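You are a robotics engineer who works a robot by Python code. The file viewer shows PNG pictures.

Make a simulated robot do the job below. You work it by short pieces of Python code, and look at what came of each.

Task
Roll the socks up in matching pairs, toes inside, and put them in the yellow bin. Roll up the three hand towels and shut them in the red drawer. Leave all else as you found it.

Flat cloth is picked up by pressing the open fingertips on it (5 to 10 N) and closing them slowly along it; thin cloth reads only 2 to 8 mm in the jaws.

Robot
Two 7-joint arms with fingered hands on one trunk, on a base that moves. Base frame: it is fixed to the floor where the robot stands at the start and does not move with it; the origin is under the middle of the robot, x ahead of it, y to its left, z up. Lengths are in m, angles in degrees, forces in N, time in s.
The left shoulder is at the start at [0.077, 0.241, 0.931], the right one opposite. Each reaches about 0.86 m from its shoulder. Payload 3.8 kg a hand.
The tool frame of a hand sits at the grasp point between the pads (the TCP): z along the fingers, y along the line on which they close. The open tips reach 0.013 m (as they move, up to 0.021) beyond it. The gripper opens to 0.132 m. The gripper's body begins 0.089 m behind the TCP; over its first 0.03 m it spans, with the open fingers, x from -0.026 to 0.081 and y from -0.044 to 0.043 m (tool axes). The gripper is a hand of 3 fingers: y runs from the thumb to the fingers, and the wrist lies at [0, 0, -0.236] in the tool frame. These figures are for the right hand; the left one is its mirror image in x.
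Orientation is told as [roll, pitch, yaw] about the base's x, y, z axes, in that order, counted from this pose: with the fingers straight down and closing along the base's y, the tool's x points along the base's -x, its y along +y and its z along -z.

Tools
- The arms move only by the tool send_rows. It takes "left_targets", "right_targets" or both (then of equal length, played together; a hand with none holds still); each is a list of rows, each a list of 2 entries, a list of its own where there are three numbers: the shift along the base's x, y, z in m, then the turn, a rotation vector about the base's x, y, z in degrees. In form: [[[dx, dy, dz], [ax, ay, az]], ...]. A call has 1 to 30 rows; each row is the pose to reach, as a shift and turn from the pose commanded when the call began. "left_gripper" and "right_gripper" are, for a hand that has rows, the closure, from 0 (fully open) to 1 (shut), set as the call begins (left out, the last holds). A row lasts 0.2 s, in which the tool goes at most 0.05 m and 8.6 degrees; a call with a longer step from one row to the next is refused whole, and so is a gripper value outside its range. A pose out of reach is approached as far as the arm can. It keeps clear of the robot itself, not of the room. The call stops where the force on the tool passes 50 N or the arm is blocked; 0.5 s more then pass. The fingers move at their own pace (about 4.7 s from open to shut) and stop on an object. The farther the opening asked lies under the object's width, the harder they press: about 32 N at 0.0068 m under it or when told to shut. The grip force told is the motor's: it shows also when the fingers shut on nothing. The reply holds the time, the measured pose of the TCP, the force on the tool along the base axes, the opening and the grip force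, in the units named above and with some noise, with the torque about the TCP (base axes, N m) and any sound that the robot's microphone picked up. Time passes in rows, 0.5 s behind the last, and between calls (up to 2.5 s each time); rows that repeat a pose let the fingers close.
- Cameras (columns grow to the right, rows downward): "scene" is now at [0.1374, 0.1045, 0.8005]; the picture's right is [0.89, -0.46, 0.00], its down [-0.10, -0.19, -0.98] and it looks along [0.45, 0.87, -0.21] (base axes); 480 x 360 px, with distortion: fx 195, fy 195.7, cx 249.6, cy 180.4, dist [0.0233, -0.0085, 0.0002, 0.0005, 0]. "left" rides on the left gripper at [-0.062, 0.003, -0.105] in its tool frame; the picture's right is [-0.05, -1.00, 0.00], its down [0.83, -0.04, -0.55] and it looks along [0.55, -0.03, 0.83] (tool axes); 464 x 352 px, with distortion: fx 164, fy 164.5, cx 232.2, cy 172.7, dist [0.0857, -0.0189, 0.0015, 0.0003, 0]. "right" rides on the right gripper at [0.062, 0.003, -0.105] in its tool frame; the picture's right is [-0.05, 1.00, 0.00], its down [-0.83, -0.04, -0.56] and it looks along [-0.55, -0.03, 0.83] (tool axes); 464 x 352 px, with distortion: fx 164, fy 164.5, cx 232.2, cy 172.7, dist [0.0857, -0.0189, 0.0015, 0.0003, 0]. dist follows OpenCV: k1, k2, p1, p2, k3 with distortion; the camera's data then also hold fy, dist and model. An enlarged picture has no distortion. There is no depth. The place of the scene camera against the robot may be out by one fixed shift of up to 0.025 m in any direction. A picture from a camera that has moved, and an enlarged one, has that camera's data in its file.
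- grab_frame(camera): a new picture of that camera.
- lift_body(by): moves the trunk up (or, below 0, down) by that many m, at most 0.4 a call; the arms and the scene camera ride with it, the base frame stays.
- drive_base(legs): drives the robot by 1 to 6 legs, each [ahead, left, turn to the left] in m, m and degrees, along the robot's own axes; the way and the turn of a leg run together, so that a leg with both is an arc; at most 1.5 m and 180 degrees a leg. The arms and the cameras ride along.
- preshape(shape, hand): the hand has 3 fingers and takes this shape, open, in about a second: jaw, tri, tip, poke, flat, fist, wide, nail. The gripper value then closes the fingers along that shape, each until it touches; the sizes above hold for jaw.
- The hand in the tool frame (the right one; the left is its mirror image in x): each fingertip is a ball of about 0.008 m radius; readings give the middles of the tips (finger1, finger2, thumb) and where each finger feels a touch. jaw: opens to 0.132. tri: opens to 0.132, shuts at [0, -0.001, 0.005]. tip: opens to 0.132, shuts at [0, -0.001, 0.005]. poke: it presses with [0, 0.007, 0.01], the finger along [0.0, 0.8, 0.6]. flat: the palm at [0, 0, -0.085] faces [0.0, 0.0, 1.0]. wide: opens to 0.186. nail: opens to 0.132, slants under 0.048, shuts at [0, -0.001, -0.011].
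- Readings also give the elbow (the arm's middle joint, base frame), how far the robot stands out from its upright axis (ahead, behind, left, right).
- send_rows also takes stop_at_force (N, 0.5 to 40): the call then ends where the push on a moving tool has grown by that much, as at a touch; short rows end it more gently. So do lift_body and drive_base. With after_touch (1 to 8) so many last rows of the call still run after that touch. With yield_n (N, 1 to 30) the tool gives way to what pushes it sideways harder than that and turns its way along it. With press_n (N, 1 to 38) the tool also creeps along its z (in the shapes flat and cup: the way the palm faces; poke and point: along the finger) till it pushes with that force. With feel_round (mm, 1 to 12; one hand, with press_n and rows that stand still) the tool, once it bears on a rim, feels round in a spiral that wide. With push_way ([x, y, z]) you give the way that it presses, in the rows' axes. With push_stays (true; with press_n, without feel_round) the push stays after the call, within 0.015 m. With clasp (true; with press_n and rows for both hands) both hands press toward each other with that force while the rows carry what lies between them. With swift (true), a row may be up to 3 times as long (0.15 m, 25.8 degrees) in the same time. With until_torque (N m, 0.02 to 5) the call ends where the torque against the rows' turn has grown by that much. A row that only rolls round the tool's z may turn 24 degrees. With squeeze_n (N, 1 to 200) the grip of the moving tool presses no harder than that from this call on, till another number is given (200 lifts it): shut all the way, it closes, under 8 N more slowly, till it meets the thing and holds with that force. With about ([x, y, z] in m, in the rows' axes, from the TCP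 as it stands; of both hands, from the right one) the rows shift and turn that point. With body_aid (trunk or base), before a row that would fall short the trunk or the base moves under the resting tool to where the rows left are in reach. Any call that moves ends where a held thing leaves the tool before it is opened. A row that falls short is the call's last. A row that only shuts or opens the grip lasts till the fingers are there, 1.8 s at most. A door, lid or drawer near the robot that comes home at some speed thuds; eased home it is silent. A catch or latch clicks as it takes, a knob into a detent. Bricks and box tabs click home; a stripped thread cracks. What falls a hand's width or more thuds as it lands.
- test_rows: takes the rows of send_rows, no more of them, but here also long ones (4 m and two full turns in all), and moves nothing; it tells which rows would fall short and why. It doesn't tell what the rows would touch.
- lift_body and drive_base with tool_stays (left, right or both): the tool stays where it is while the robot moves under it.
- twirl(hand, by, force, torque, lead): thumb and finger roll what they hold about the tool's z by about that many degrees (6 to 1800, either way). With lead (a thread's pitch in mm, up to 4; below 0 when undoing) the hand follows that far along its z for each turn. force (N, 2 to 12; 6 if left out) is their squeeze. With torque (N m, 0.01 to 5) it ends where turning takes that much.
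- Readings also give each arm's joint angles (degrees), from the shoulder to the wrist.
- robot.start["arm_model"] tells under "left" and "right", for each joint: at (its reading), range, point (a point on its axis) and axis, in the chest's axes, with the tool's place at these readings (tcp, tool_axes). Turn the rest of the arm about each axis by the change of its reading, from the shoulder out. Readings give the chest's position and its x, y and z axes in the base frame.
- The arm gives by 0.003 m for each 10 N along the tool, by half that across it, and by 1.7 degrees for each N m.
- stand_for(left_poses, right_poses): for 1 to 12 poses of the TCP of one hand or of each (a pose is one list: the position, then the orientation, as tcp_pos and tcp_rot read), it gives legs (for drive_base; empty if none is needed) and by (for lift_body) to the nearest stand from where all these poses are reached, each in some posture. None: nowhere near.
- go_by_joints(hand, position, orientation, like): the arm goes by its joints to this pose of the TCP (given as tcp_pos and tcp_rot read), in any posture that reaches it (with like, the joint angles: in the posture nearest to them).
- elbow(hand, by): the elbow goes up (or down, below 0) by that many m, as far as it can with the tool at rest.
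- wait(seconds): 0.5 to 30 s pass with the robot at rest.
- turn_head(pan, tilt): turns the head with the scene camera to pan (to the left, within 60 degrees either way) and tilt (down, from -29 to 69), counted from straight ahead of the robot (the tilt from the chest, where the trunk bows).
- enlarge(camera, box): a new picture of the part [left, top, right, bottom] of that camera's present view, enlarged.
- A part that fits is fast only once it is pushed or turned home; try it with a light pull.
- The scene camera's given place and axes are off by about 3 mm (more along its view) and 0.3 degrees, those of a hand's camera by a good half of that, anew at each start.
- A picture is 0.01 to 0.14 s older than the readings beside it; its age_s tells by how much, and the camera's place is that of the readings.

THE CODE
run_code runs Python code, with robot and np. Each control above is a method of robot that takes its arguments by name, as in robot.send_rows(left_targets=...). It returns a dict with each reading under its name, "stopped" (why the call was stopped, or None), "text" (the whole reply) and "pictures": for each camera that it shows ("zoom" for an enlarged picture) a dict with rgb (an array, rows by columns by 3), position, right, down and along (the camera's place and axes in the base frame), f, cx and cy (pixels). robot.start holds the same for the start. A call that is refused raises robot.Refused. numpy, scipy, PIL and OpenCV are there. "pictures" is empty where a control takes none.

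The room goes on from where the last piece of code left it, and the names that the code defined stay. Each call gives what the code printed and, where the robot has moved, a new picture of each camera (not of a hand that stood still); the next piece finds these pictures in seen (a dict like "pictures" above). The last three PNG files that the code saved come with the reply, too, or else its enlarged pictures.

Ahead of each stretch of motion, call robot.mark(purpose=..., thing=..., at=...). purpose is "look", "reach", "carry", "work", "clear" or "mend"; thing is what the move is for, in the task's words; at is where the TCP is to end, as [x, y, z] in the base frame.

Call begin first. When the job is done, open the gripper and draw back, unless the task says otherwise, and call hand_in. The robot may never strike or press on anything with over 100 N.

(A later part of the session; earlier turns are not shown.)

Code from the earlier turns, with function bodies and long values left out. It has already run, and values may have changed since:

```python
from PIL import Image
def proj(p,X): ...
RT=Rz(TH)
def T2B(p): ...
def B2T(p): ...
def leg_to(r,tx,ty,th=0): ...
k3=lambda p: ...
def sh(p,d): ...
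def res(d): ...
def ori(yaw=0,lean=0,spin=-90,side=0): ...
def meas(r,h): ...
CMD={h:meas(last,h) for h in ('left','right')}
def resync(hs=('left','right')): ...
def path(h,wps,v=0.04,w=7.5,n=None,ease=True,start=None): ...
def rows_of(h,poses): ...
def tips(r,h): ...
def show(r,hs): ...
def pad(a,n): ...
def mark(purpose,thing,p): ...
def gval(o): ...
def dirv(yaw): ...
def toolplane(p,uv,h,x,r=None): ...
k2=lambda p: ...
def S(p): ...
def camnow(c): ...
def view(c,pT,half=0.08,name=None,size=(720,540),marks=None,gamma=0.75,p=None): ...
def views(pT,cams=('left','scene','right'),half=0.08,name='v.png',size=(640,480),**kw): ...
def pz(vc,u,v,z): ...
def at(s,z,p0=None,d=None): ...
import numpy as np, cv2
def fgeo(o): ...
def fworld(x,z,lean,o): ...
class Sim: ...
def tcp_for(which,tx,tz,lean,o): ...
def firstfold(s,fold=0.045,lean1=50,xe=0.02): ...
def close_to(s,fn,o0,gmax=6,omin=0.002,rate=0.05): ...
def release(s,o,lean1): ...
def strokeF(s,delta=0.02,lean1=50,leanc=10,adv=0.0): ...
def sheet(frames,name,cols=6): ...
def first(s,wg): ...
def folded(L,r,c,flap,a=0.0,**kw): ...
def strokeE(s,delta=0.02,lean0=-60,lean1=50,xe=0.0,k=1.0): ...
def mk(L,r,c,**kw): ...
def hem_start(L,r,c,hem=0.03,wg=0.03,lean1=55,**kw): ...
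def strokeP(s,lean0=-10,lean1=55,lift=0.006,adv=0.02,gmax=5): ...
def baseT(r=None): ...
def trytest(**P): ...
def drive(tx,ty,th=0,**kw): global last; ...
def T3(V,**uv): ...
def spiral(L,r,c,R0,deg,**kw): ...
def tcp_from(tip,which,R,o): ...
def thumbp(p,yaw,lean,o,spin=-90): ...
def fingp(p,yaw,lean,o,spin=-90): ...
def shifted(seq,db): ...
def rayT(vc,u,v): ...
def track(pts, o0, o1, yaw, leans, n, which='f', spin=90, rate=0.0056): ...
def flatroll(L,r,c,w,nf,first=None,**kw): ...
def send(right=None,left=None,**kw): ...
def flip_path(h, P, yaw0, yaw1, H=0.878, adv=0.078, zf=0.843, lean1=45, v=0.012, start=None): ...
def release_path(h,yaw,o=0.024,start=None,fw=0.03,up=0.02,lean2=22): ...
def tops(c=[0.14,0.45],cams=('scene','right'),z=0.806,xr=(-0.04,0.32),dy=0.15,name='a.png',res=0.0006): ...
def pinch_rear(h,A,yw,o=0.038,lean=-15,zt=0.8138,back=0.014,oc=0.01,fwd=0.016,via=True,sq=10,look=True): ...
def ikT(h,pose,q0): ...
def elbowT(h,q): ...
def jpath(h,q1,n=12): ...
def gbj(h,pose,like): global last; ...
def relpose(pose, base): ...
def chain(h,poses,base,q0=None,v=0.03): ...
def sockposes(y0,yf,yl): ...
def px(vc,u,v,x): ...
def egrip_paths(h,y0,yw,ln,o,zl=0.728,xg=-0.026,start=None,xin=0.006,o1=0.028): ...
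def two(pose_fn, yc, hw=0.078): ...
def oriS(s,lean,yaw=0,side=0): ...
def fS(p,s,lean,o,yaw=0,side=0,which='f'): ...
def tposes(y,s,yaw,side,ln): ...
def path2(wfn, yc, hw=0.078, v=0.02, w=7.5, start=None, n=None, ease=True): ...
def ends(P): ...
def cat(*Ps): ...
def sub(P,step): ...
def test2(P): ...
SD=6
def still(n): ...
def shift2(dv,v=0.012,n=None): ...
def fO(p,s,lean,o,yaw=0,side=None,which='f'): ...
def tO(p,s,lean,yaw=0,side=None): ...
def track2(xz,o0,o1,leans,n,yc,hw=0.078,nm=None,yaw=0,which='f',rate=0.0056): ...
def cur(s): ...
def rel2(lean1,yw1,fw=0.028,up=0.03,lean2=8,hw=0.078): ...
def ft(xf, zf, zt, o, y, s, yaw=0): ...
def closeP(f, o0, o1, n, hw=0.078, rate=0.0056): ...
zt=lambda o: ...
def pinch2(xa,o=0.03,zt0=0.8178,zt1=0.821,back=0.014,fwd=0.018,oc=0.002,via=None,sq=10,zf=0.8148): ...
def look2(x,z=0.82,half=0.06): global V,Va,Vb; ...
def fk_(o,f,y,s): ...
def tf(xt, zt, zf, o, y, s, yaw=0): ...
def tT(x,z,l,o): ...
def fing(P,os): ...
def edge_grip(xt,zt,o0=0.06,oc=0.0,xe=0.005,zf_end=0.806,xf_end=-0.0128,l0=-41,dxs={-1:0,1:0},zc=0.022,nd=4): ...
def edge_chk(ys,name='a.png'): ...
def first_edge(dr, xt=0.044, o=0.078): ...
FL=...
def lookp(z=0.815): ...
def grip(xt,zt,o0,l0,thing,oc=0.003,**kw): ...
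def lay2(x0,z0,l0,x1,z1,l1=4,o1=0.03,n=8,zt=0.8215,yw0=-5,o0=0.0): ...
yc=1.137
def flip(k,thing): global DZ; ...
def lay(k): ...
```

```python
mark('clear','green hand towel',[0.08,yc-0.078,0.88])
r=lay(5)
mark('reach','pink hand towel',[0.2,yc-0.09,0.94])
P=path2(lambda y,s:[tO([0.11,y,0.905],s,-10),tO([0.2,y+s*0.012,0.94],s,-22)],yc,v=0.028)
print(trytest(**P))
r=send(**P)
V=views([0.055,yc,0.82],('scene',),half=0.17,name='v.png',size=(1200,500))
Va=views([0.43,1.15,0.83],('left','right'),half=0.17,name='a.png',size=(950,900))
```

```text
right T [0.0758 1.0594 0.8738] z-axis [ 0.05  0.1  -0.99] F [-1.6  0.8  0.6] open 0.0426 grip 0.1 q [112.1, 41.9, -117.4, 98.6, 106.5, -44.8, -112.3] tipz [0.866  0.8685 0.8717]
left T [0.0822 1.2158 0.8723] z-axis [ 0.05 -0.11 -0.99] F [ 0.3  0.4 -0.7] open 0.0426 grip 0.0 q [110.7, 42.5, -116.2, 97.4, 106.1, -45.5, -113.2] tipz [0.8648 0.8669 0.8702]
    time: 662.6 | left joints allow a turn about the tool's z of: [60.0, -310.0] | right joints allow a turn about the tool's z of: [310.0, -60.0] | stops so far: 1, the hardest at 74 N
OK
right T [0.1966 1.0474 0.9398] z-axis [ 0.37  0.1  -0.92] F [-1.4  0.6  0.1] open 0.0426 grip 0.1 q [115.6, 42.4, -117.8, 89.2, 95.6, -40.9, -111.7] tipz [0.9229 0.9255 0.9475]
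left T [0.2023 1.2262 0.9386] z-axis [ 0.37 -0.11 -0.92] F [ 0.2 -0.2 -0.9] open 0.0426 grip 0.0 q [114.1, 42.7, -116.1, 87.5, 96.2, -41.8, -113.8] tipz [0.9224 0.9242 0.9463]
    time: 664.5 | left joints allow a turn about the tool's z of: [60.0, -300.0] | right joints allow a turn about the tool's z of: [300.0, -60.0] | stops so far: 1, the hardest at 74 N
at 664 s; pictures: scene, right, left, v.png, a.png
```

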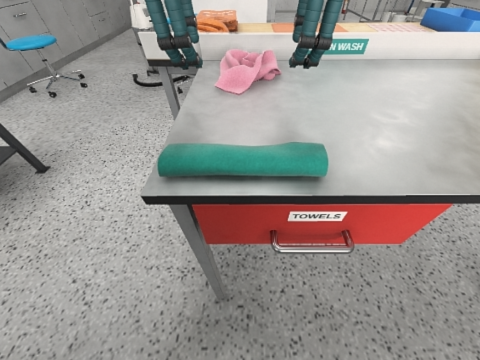

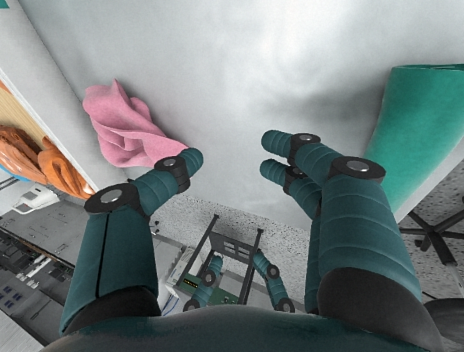

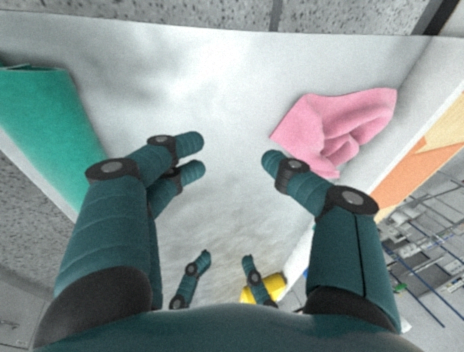

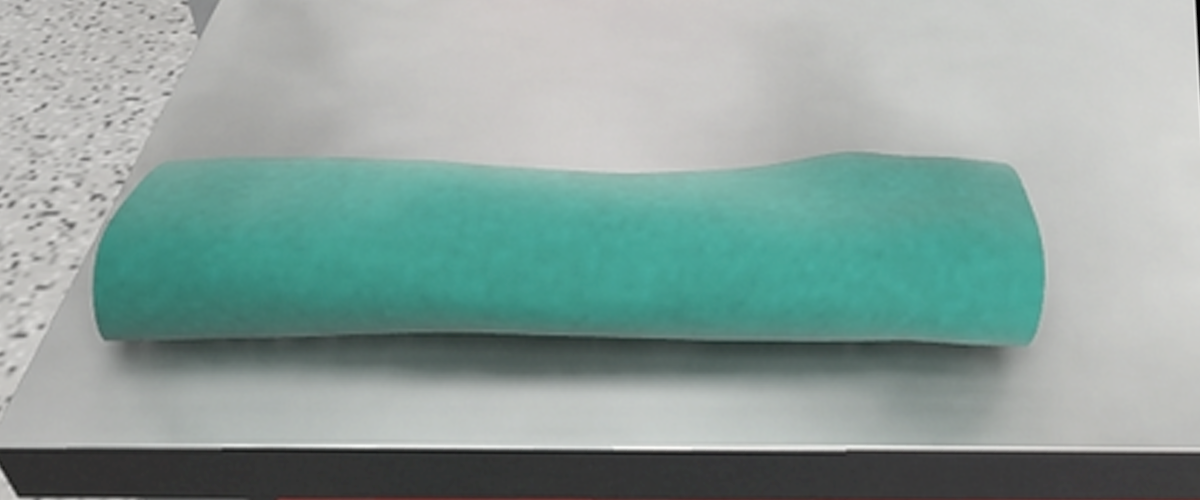

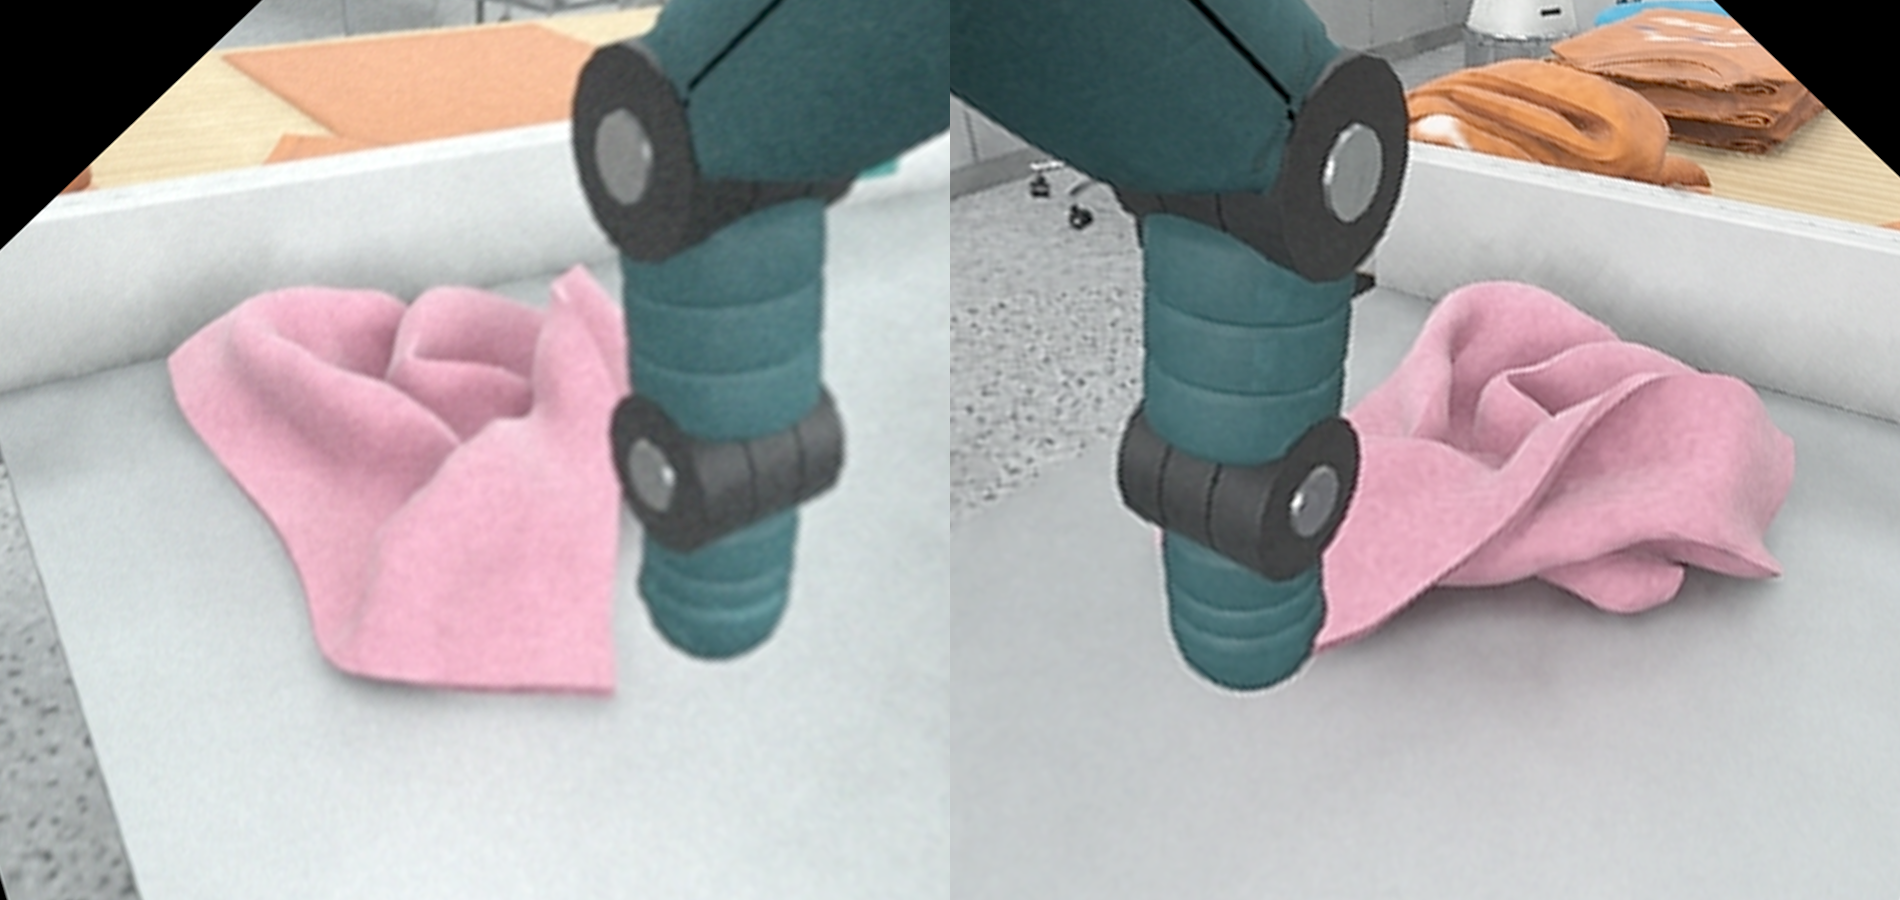

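```python
mark('reach','pink hand towel',[0.3,1.13,0.94])
r=drive(-0.275,1.22)
V=views([0.42,1.16,0.83],('scene','left','right'),half=0.15,name='a.png',size=(660,700))
Va=views([0.37,1.19,0.81],('left','right'),half=0.08,name='b.png',size=(950,800))
```

```text
base [-0.278  1.219  0.   ] 0.0 None
at 666 s; pictures: scene, right, left, a.png, b.png
```

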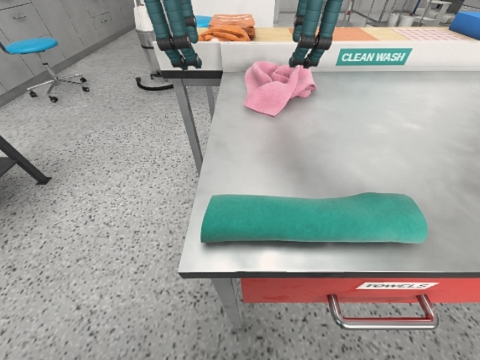

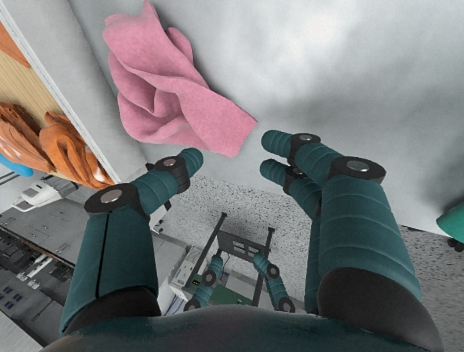

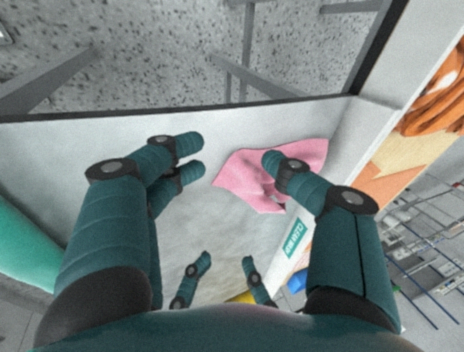

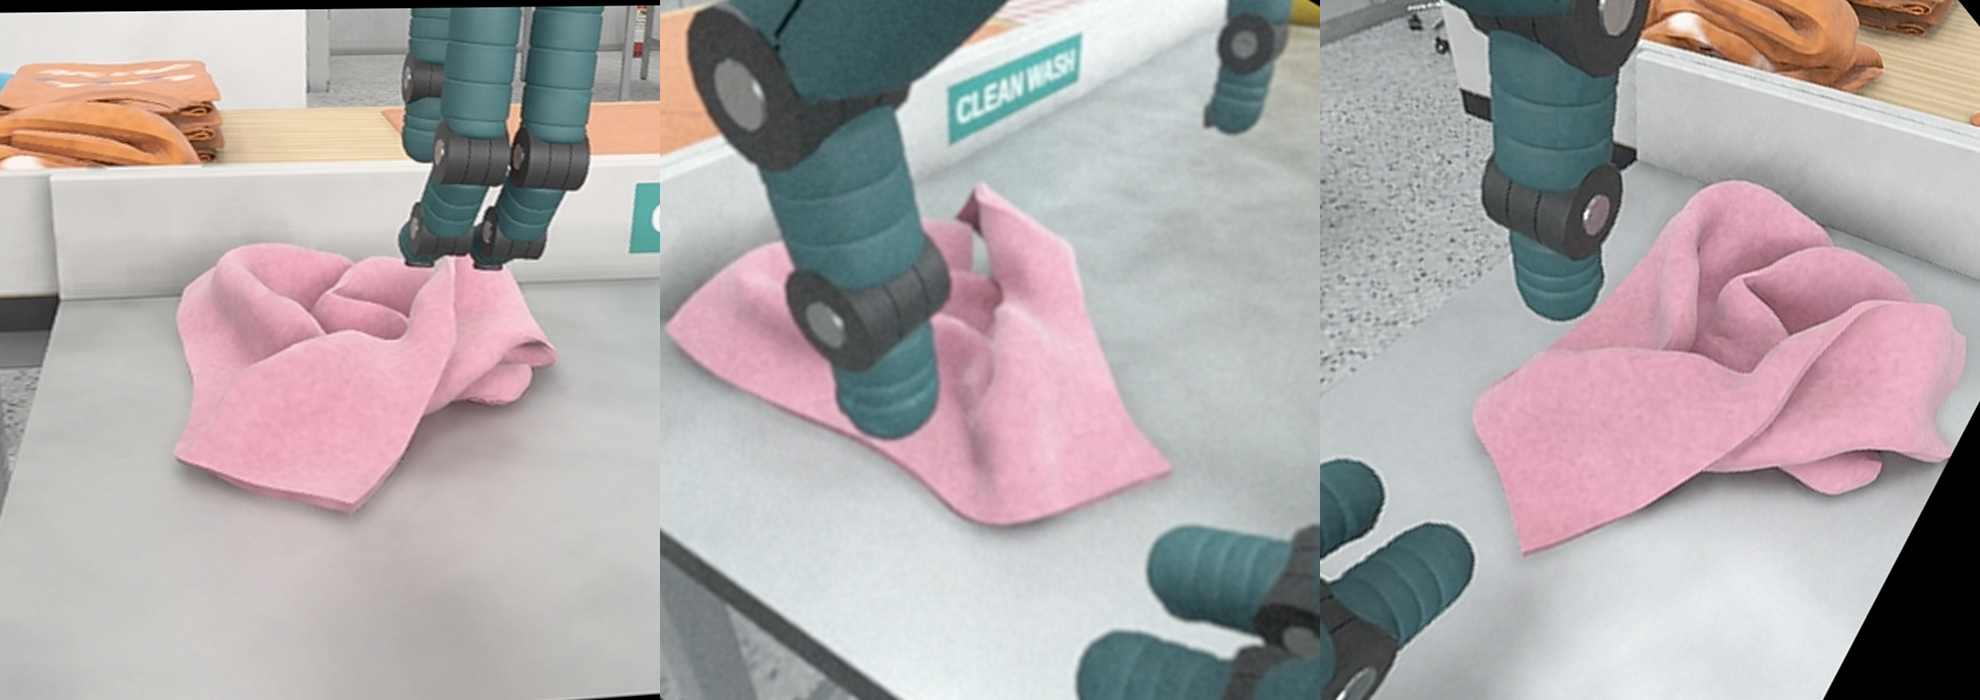

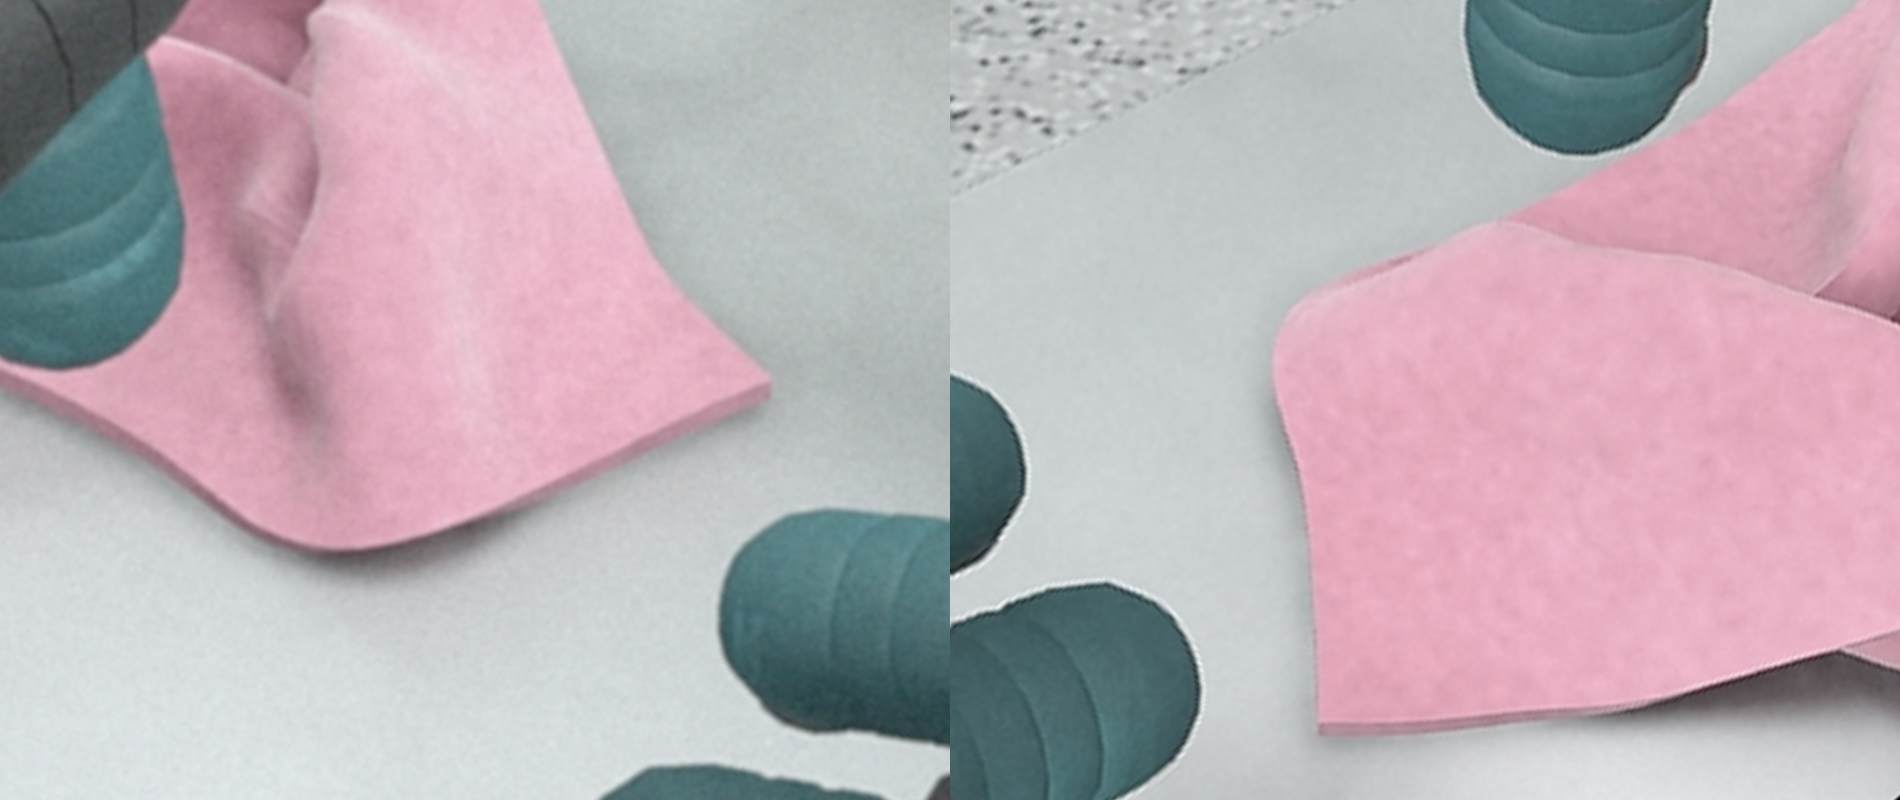

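```python
V=views([0.42,1.15,0.82],('scene','left','right'),half=0.16,name='v.png',size=(660,660))
Va=views([0.37,1.18,0.81],('left','right'),half=0.08,name='a.png',size=(950,800))
Image.fromarray(camnow('scene')['rgb']).resize((960,720),Image.LANCZOS).save('b.png')
print(CMD['right'][0],CMD['left'][0],baseT())
import linecache
ks=sorted([int(k[4:]) for k in linecache.cache if k.startswith('code') and k[4:].isdigit()]);print(ks[-5:])
```

```text
[0.3046815  1.12921658 0.9401    ] [0.31047396 1.30852968 0.9385    ] (array([-0.27801676,  1.21883478,  0.        ]), 0.0)
[254, 255, 256, 257, 258]
at 666 s; pictures: v.png, a.png, b.png
```

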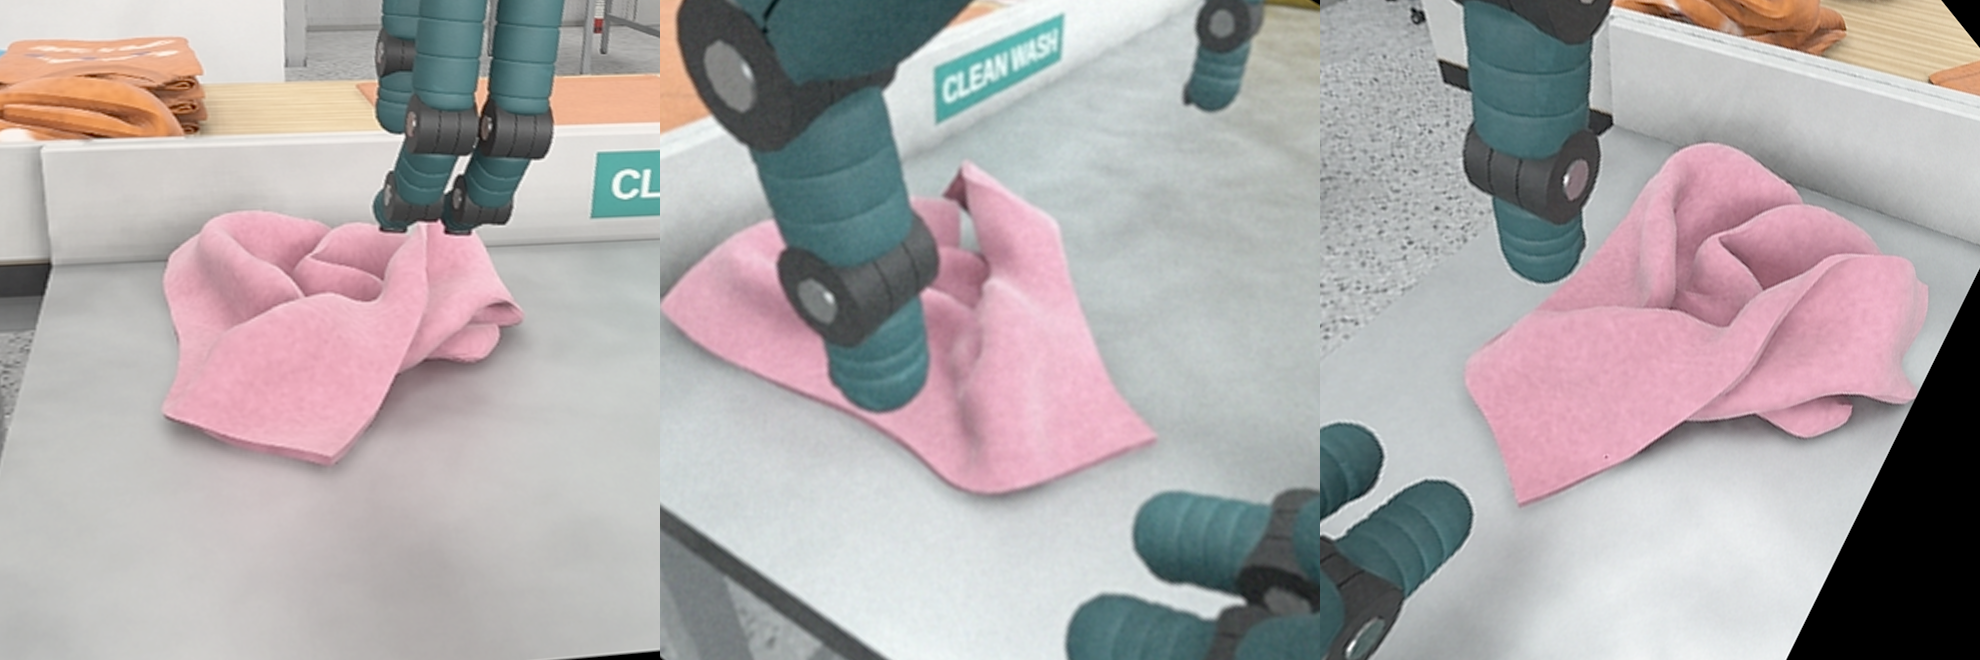

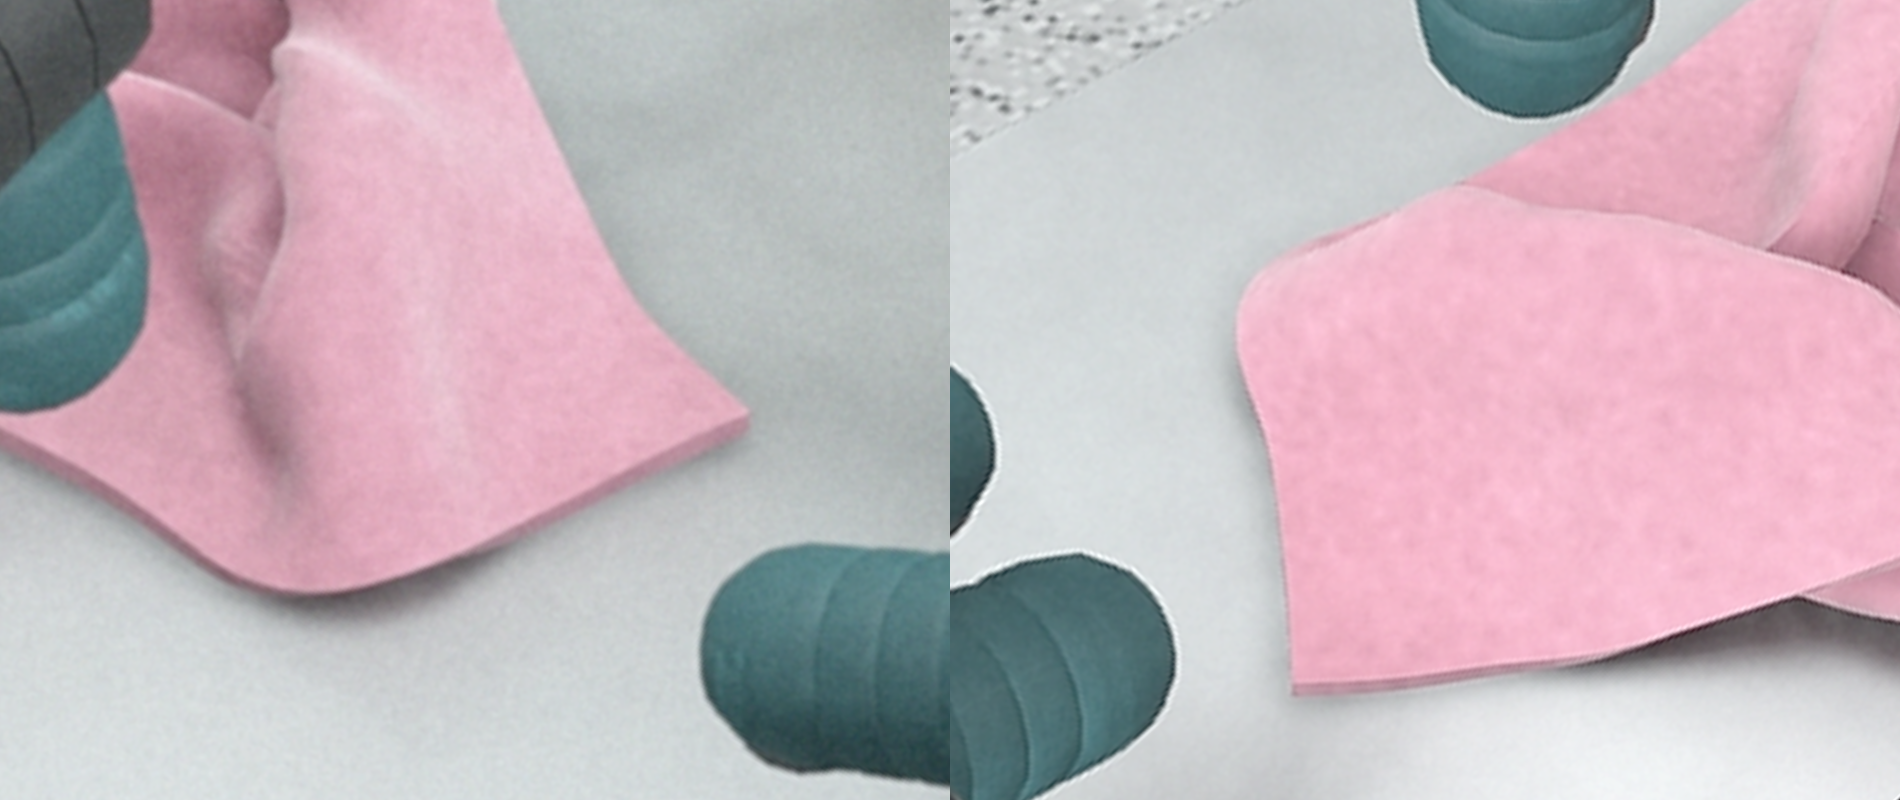

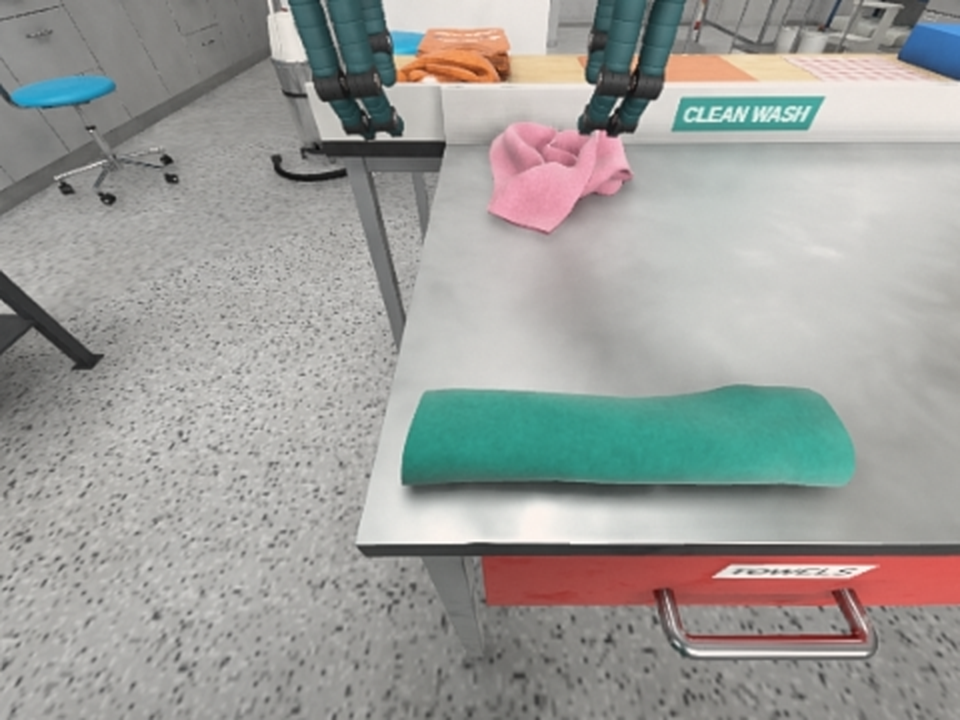

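```python
Vk=views([0.36,1.205,0.81],('scene','left','right'),half=0.055,name='a.png',size=(660,660))
def pinkmask(v):
    im=cv2.GaussianBlur(v['rgb'],(0,0),1.5).astype(float)
    return (im[...,0]-im[...,1])>22
from scipy import ndimage as ndi
SDF={c:ndi.distance_transform_edt(pinkmask(Vk[c]))-ndi.distance_transform_edt(~pinkmask(Vk[c])) for c in Vk}
# silhouettes at several heights
ims=[]
for z in (0.802,0.808,0.814,0.82):
    xs=np.arange(0.43,0.31,-0.0003);ys=np.arange(1.27,1.14,-0.0003)
    X,Y=np.meshgrid(xs,ys,indexing='ij');Q=np.stack([X,Y,np.full_like(X,z)],-1).reshape(-1,3)
    QB=np.array([T2B([0,0,0])])+Q@RT.T
    im=np.zeros(X.shape+(3,),np.uint8)
    for i,c in enumerate(Vk):
        u,v=proj(Vk[c],QB);s=ndi.map_coordinates(SDF[c],[v,u],order=1,cval=-99).reshape(X.shape)
        im[...,i]=(s>0)*255
    for gx in np.arange(0.32,0.43,0.02): im[int((0.43-gx)/0.0003),:]=128
    for gy in np.arange(1.16,1.27,0.02): im[:,int((1.27-gy)/0.0003)]=128
    ims.append(im)
Image.fromarray(np.hstack(ims)).save('b.png')
for c in Vk: print(c,B2T(Vk[c]['position']).round(3))
```

```text
scene [-0.068  1.217  1.027]
left [0.271 1.382 1.029]
right [0.265 1.057 1.029]
at 666 s; pictures: a.png, b.png
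```

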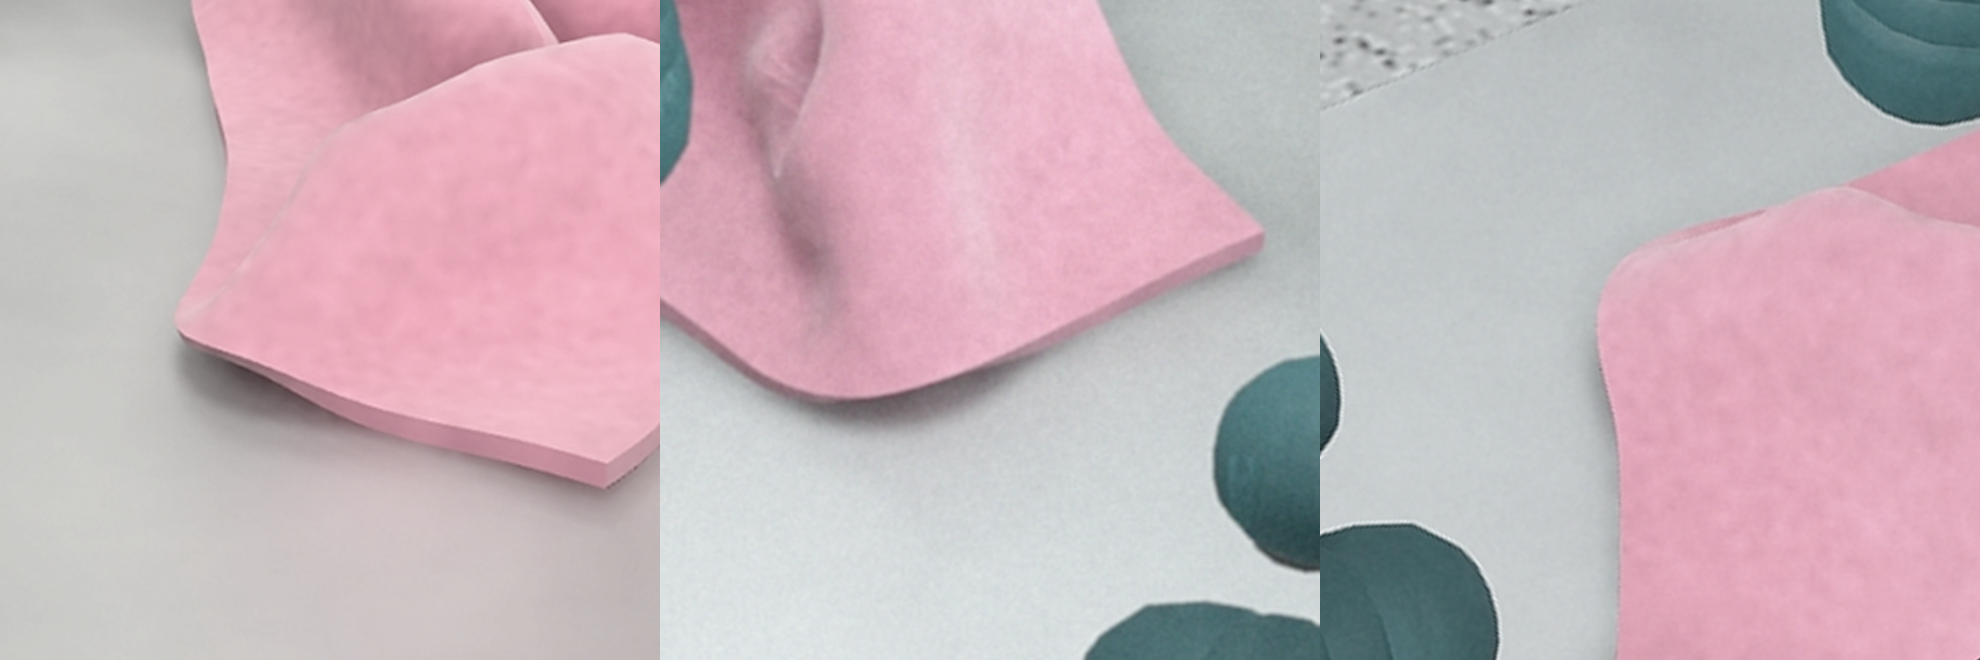

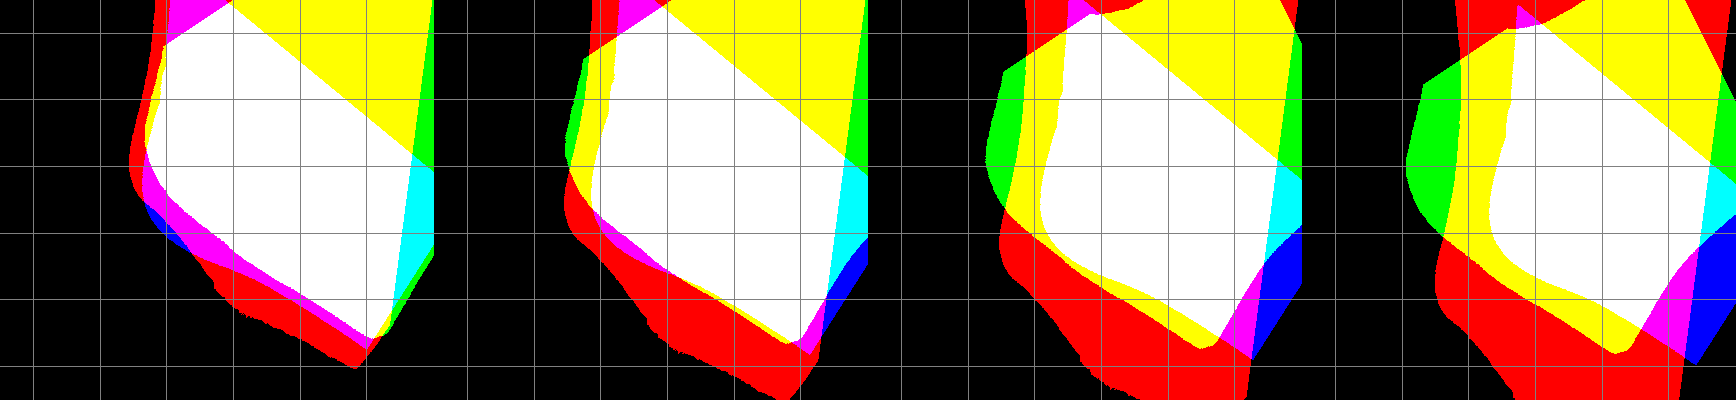

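```python
print(SD)
for uv in [(296,420),(298,500),(298,600),(296,655)]: print(pz(Vk['right'],*uv,0.8075))
print(pz(Va['right'],1293-950,683,0.806))
A0=pz(Va['right'],1293-950,683,0.806);E1=pz(Vk['right'],298,500,0.8075);e=(E1-A0)[:2];e/=np.linalg.norm(e);print(e)
E=np.r_[A0[:2]+0.05*e,0];yw=-31;d=dirv(yw);o=0.032
F0=E+0.009*d;F1=F0+np.array([-0.066,0.018,0]);print(E,F0,F1)
def fz(F,z): return [F[0],F[1],z]
PA=path('right',[fingp(fz(F0-0.008*d,0.862),yw+6,-22,o,90),fingp(fz(F0-0.001*d,0.83),yw,-22,o,90),fingp(fz(F0,0.8132),yw,-22,o,90)],v=0.018)
PB=path('right',[fingp(fz(0.3*F0+0.7*F1,0.8128),yw+6,-14,o,90),fingp(fz(F1,0.8128),yw+9,-1.5,o,90)],v=0.012,start=PA[-1])
PLft=path('left',[tO([0.24,1.41,0.985],1,-15,0,35)],n=len(PA))
print(len(PA),len(PB),trytest(right=PA+PB,left=PLft+[PLft[-1]]*len(PB)))
fing(PA[-3:]+PB,[o]*30)
```

```text
6
[0.3464 1.1939 0.8075]
[0.3386 1.1807 0.8075]
[0.3292 1.1657 0.8075]
[0.3242 1.1581 0.8075]
[0.3221 1.1545 0.806 ]
[0.53289893 0.8461789 ]
[0.34874495 1.19680895 0.        ] [0.35645945 1.1921736  0.        ] [0.29045945 1.2101736  0.        ]
10 7 OK
[0.354 1.193 0.84 ] [0.394 1.171 0.859]
[0.356 1.192 0.822] [0.395 1.169 0.841]
[0.356 1.192 0.813] [0.395 1.169 0.832]
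[0.351 1.194 0.813] [0.39  1.171 0.832]
[0.339 1.197 0.814] [0.379 1.175 0.831]
[0.328 1.2   0.814] [0.369 1.179 0.829]
[0.317 1.203 0.813] [0.359 1.182 0.827]
[0.306 1.206 0.813] [0.35  1.186 0.824]
[0.296 1.209 0.813] [0.34  1.19  0.818]
[0.29  1.21  0.813] [0.336 1.192 0.815]
at 666 s; pictures: scene
```

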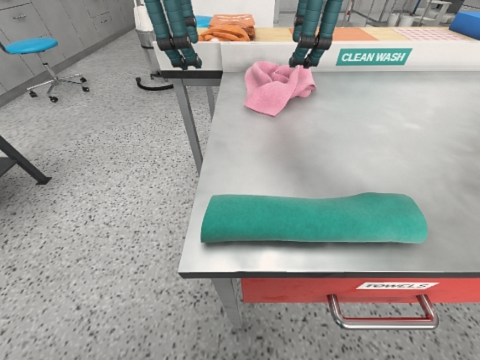

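```python
mark('reach','pink hand towel',PB[-1][0])
r=send(right=PA+PB,left=PLft+[PLft[-1]]*len(PB),rg=gval(o),lg=gval(0.07))
print(tips(r,'right').round(4))
V=views([0.33,1.195,0.815],('scene','left','right'),half=0.08,name='a.png',size=(660,660))
```

```text
right T [0.3135 1.2016 0.8203] z-axis [ 0.03 -0.01 -1.  ] F [0.1 1.  5.7] open 0.0331 grip 0.0 q [95.1, 9.2, -106.0, 30.7, 114.6, -68.2, -121.0] tipz [0.8133 0.8141 0.8166]
left T [0.2439 1.4106 0.9836] z-axis [ 0.22 -0.57 -0.79] F [ 0.2  0.4 -0.5] open 0.0688 grip 0.0 q [95.0, 76.5, -95.5, 98.5, 128.9, -41.2, -162.2] tipz [0.9616 0.9747 0.9922]
    time: 670.3 | left joints allow a turn about the tool's z of: [10.0, -360.0] | right joints allow a turn about the tool's z of: [300.0, -50.0] | stops so far: 1, the hardest at 74 N
[[0.2875 1.1993 0.8133]
 [0.2958 1.2214 0.8141]
 [0.3366 1.1919 0.8166]]
at 671 s; pictures: scene, right, left, a.png
```

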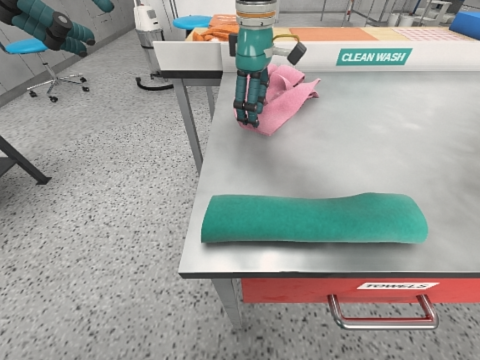

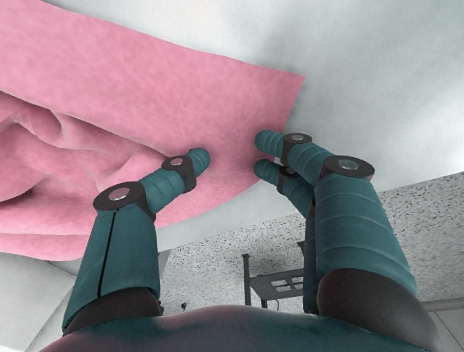

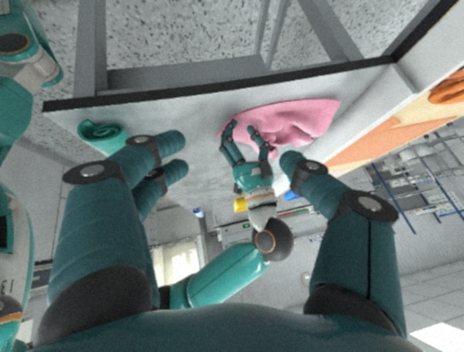

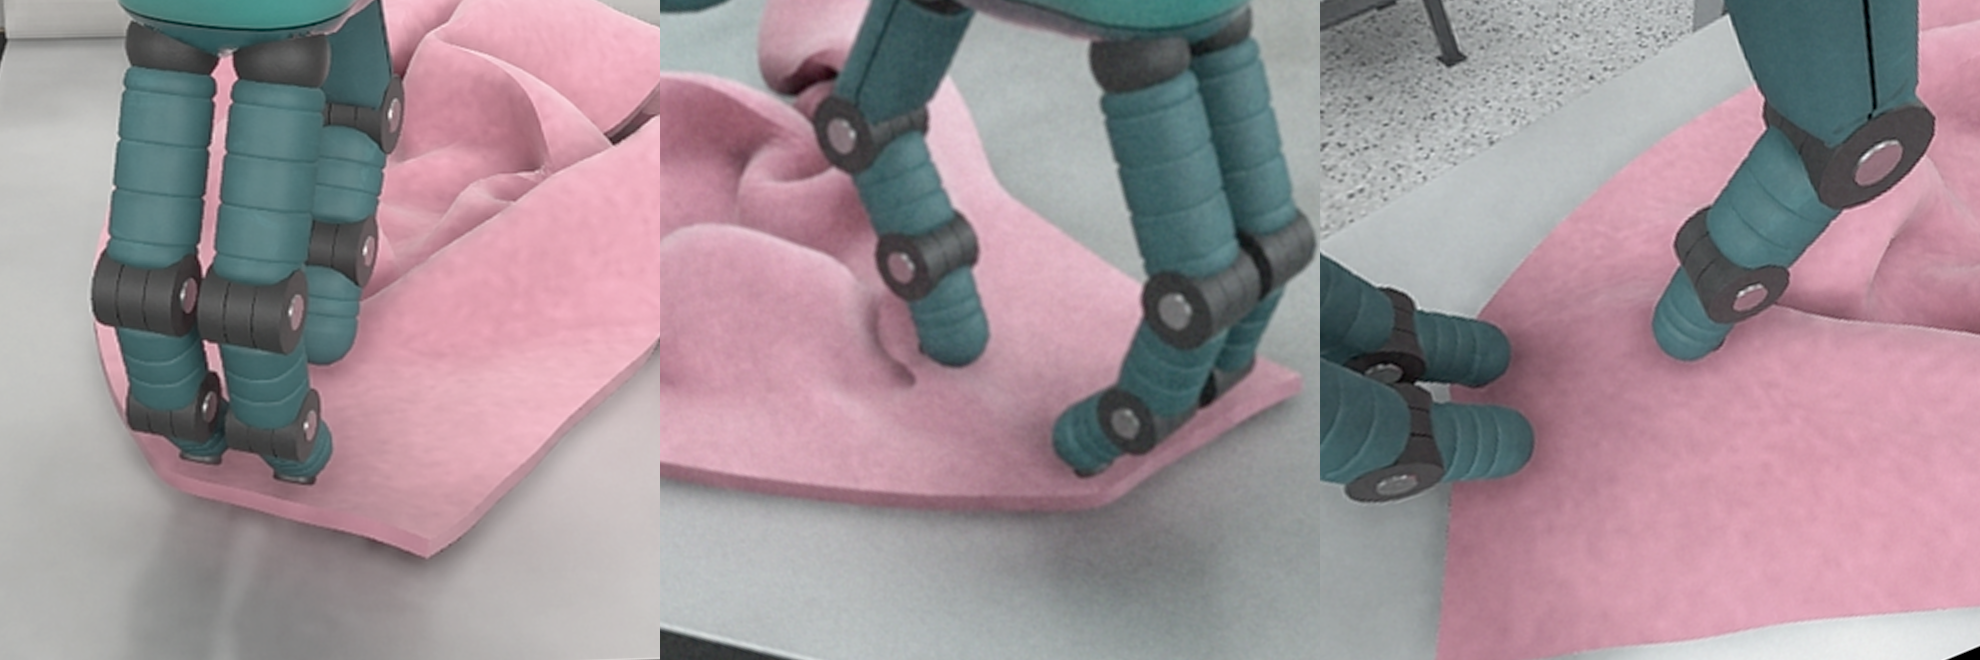

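```python
yw2=yw+9;d2=dirv(yw2)
P0=path('right',[fingp(fz(F1,0.8133),yw2,1.5,o,90)],n=1)
pb=track([fz(F1,0.8133),fz(F1+0.014*d2,0.8136)],o,0.003,yw2,(1.5,0.5),7)
fing(P0+pb,[o]+[max(0.003,o-0.0056*i) for i in range(1,8)])
mark('work','pink hand towel',pb[-1][0])
r=send(right=P0+pb,rg=gval(0.002),squeeze_n=8)
print(tips(r,'right').round(4))
V=views([0.315,1.2,0.815],('scene','left','right'),half=0.06,name='a.png',size=(660,660))
```

```text
[0.29  1.21  0.813] [0.336 1.192 0.813]
[0.292 1.209 0.813] [0.333 1.193 0.813]
[0.294 1.209 0.813] [0.329 1.195 0.814]
[0.296 1.208 0.813] [0.326 1.196 0.814]
[0.298 1.207 0.813] [0.323 1.197 0.814]
[0.3   1.206 0.814] [0.319 1.199 0.814]
[0.302 1.206 0.814] [0.32  1.198 0.814]
[0.303 1.205 0.814] [0.322 1.197 0.814]
right T [0.3129 1.2021 0.8216] z-axis [-0.01  0.   -1.  ] F [-1.4  1.5  6.9] open 0.0 grip 7.7 q [93.9, 5.9, -104.8, 21.9, 116.8, -72.2, -126.6] tipz [0.816  0.8163 0.8165]
    time: 672.8 | right joints allow a turn about the tool's z of: [300.0, -40.0] | stops so far: 1, the hardest at 74 N
[[0.3039 1.1922 0.816 ]
 [0.3109 1.2159 0.8163]
 [0.3244 1.1981 0.8165]]
at 673 s; pictures: scene, right, a.png
```

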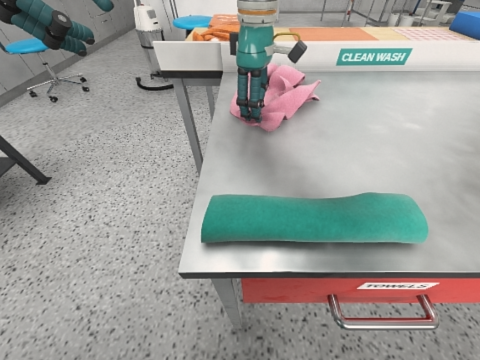

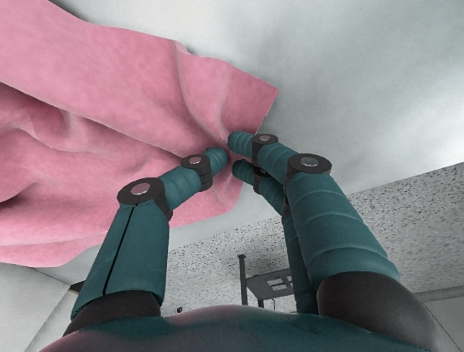

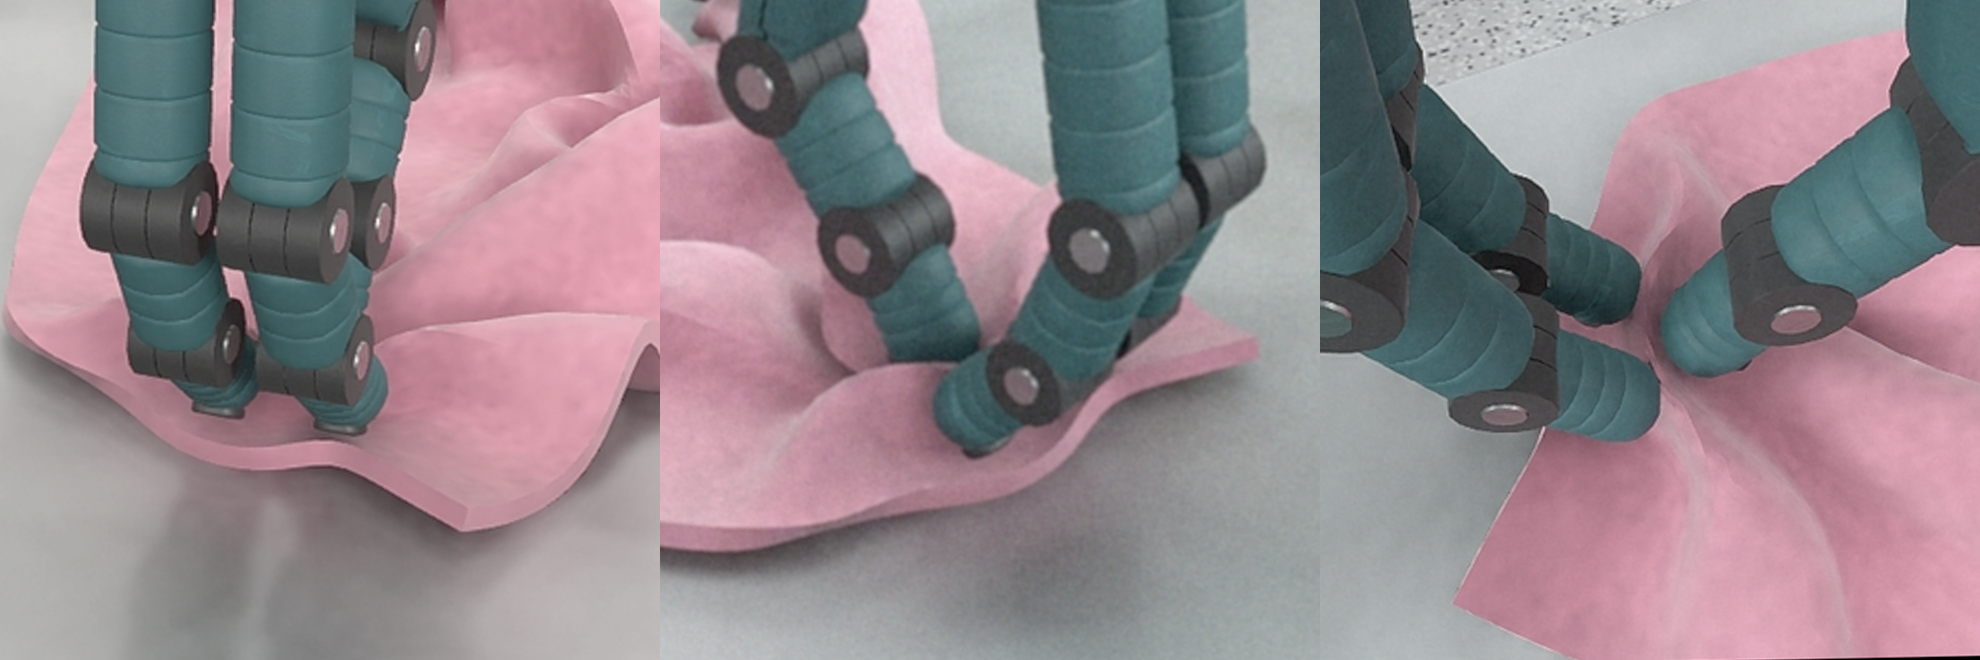

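```python
P=path('right',[([0.305,1.2,0.87],ori(-20,-2,90)),([0.27,1.195,0.99],ori(-10,-8,90)),([0.24,1.19,1.11],ori(0,-15,90))],v=0.025)
t=trytest(right=P);print(t,len(P))
if t=='OK':
    mark('work','pink hand towel',P[-1][0])
    r=send(right=P)
    V=views([0.26,1.2,0.97],('scene','left'),half=0.2,name='a.png',size=(950,950))
```

```text
OK 14
right T [0.2406 1.1907 1.1099] z-axis [ 0.26 -0.   -0.97] F [-1.   1.1  0.2] open 0.0 grip 8.2 q [127.7, 40.9, -100.3, 85.5, 111.1, -73.1, -114.4] tipz [1.1029 1.1025 1.1082]
    time: 676.1 | right joints allow a turn about the tool's z of: [310.0, -60.0] | stops so far: 1, the hardest at 74 N
at 676 s; pictures: scene, right, a.png
```

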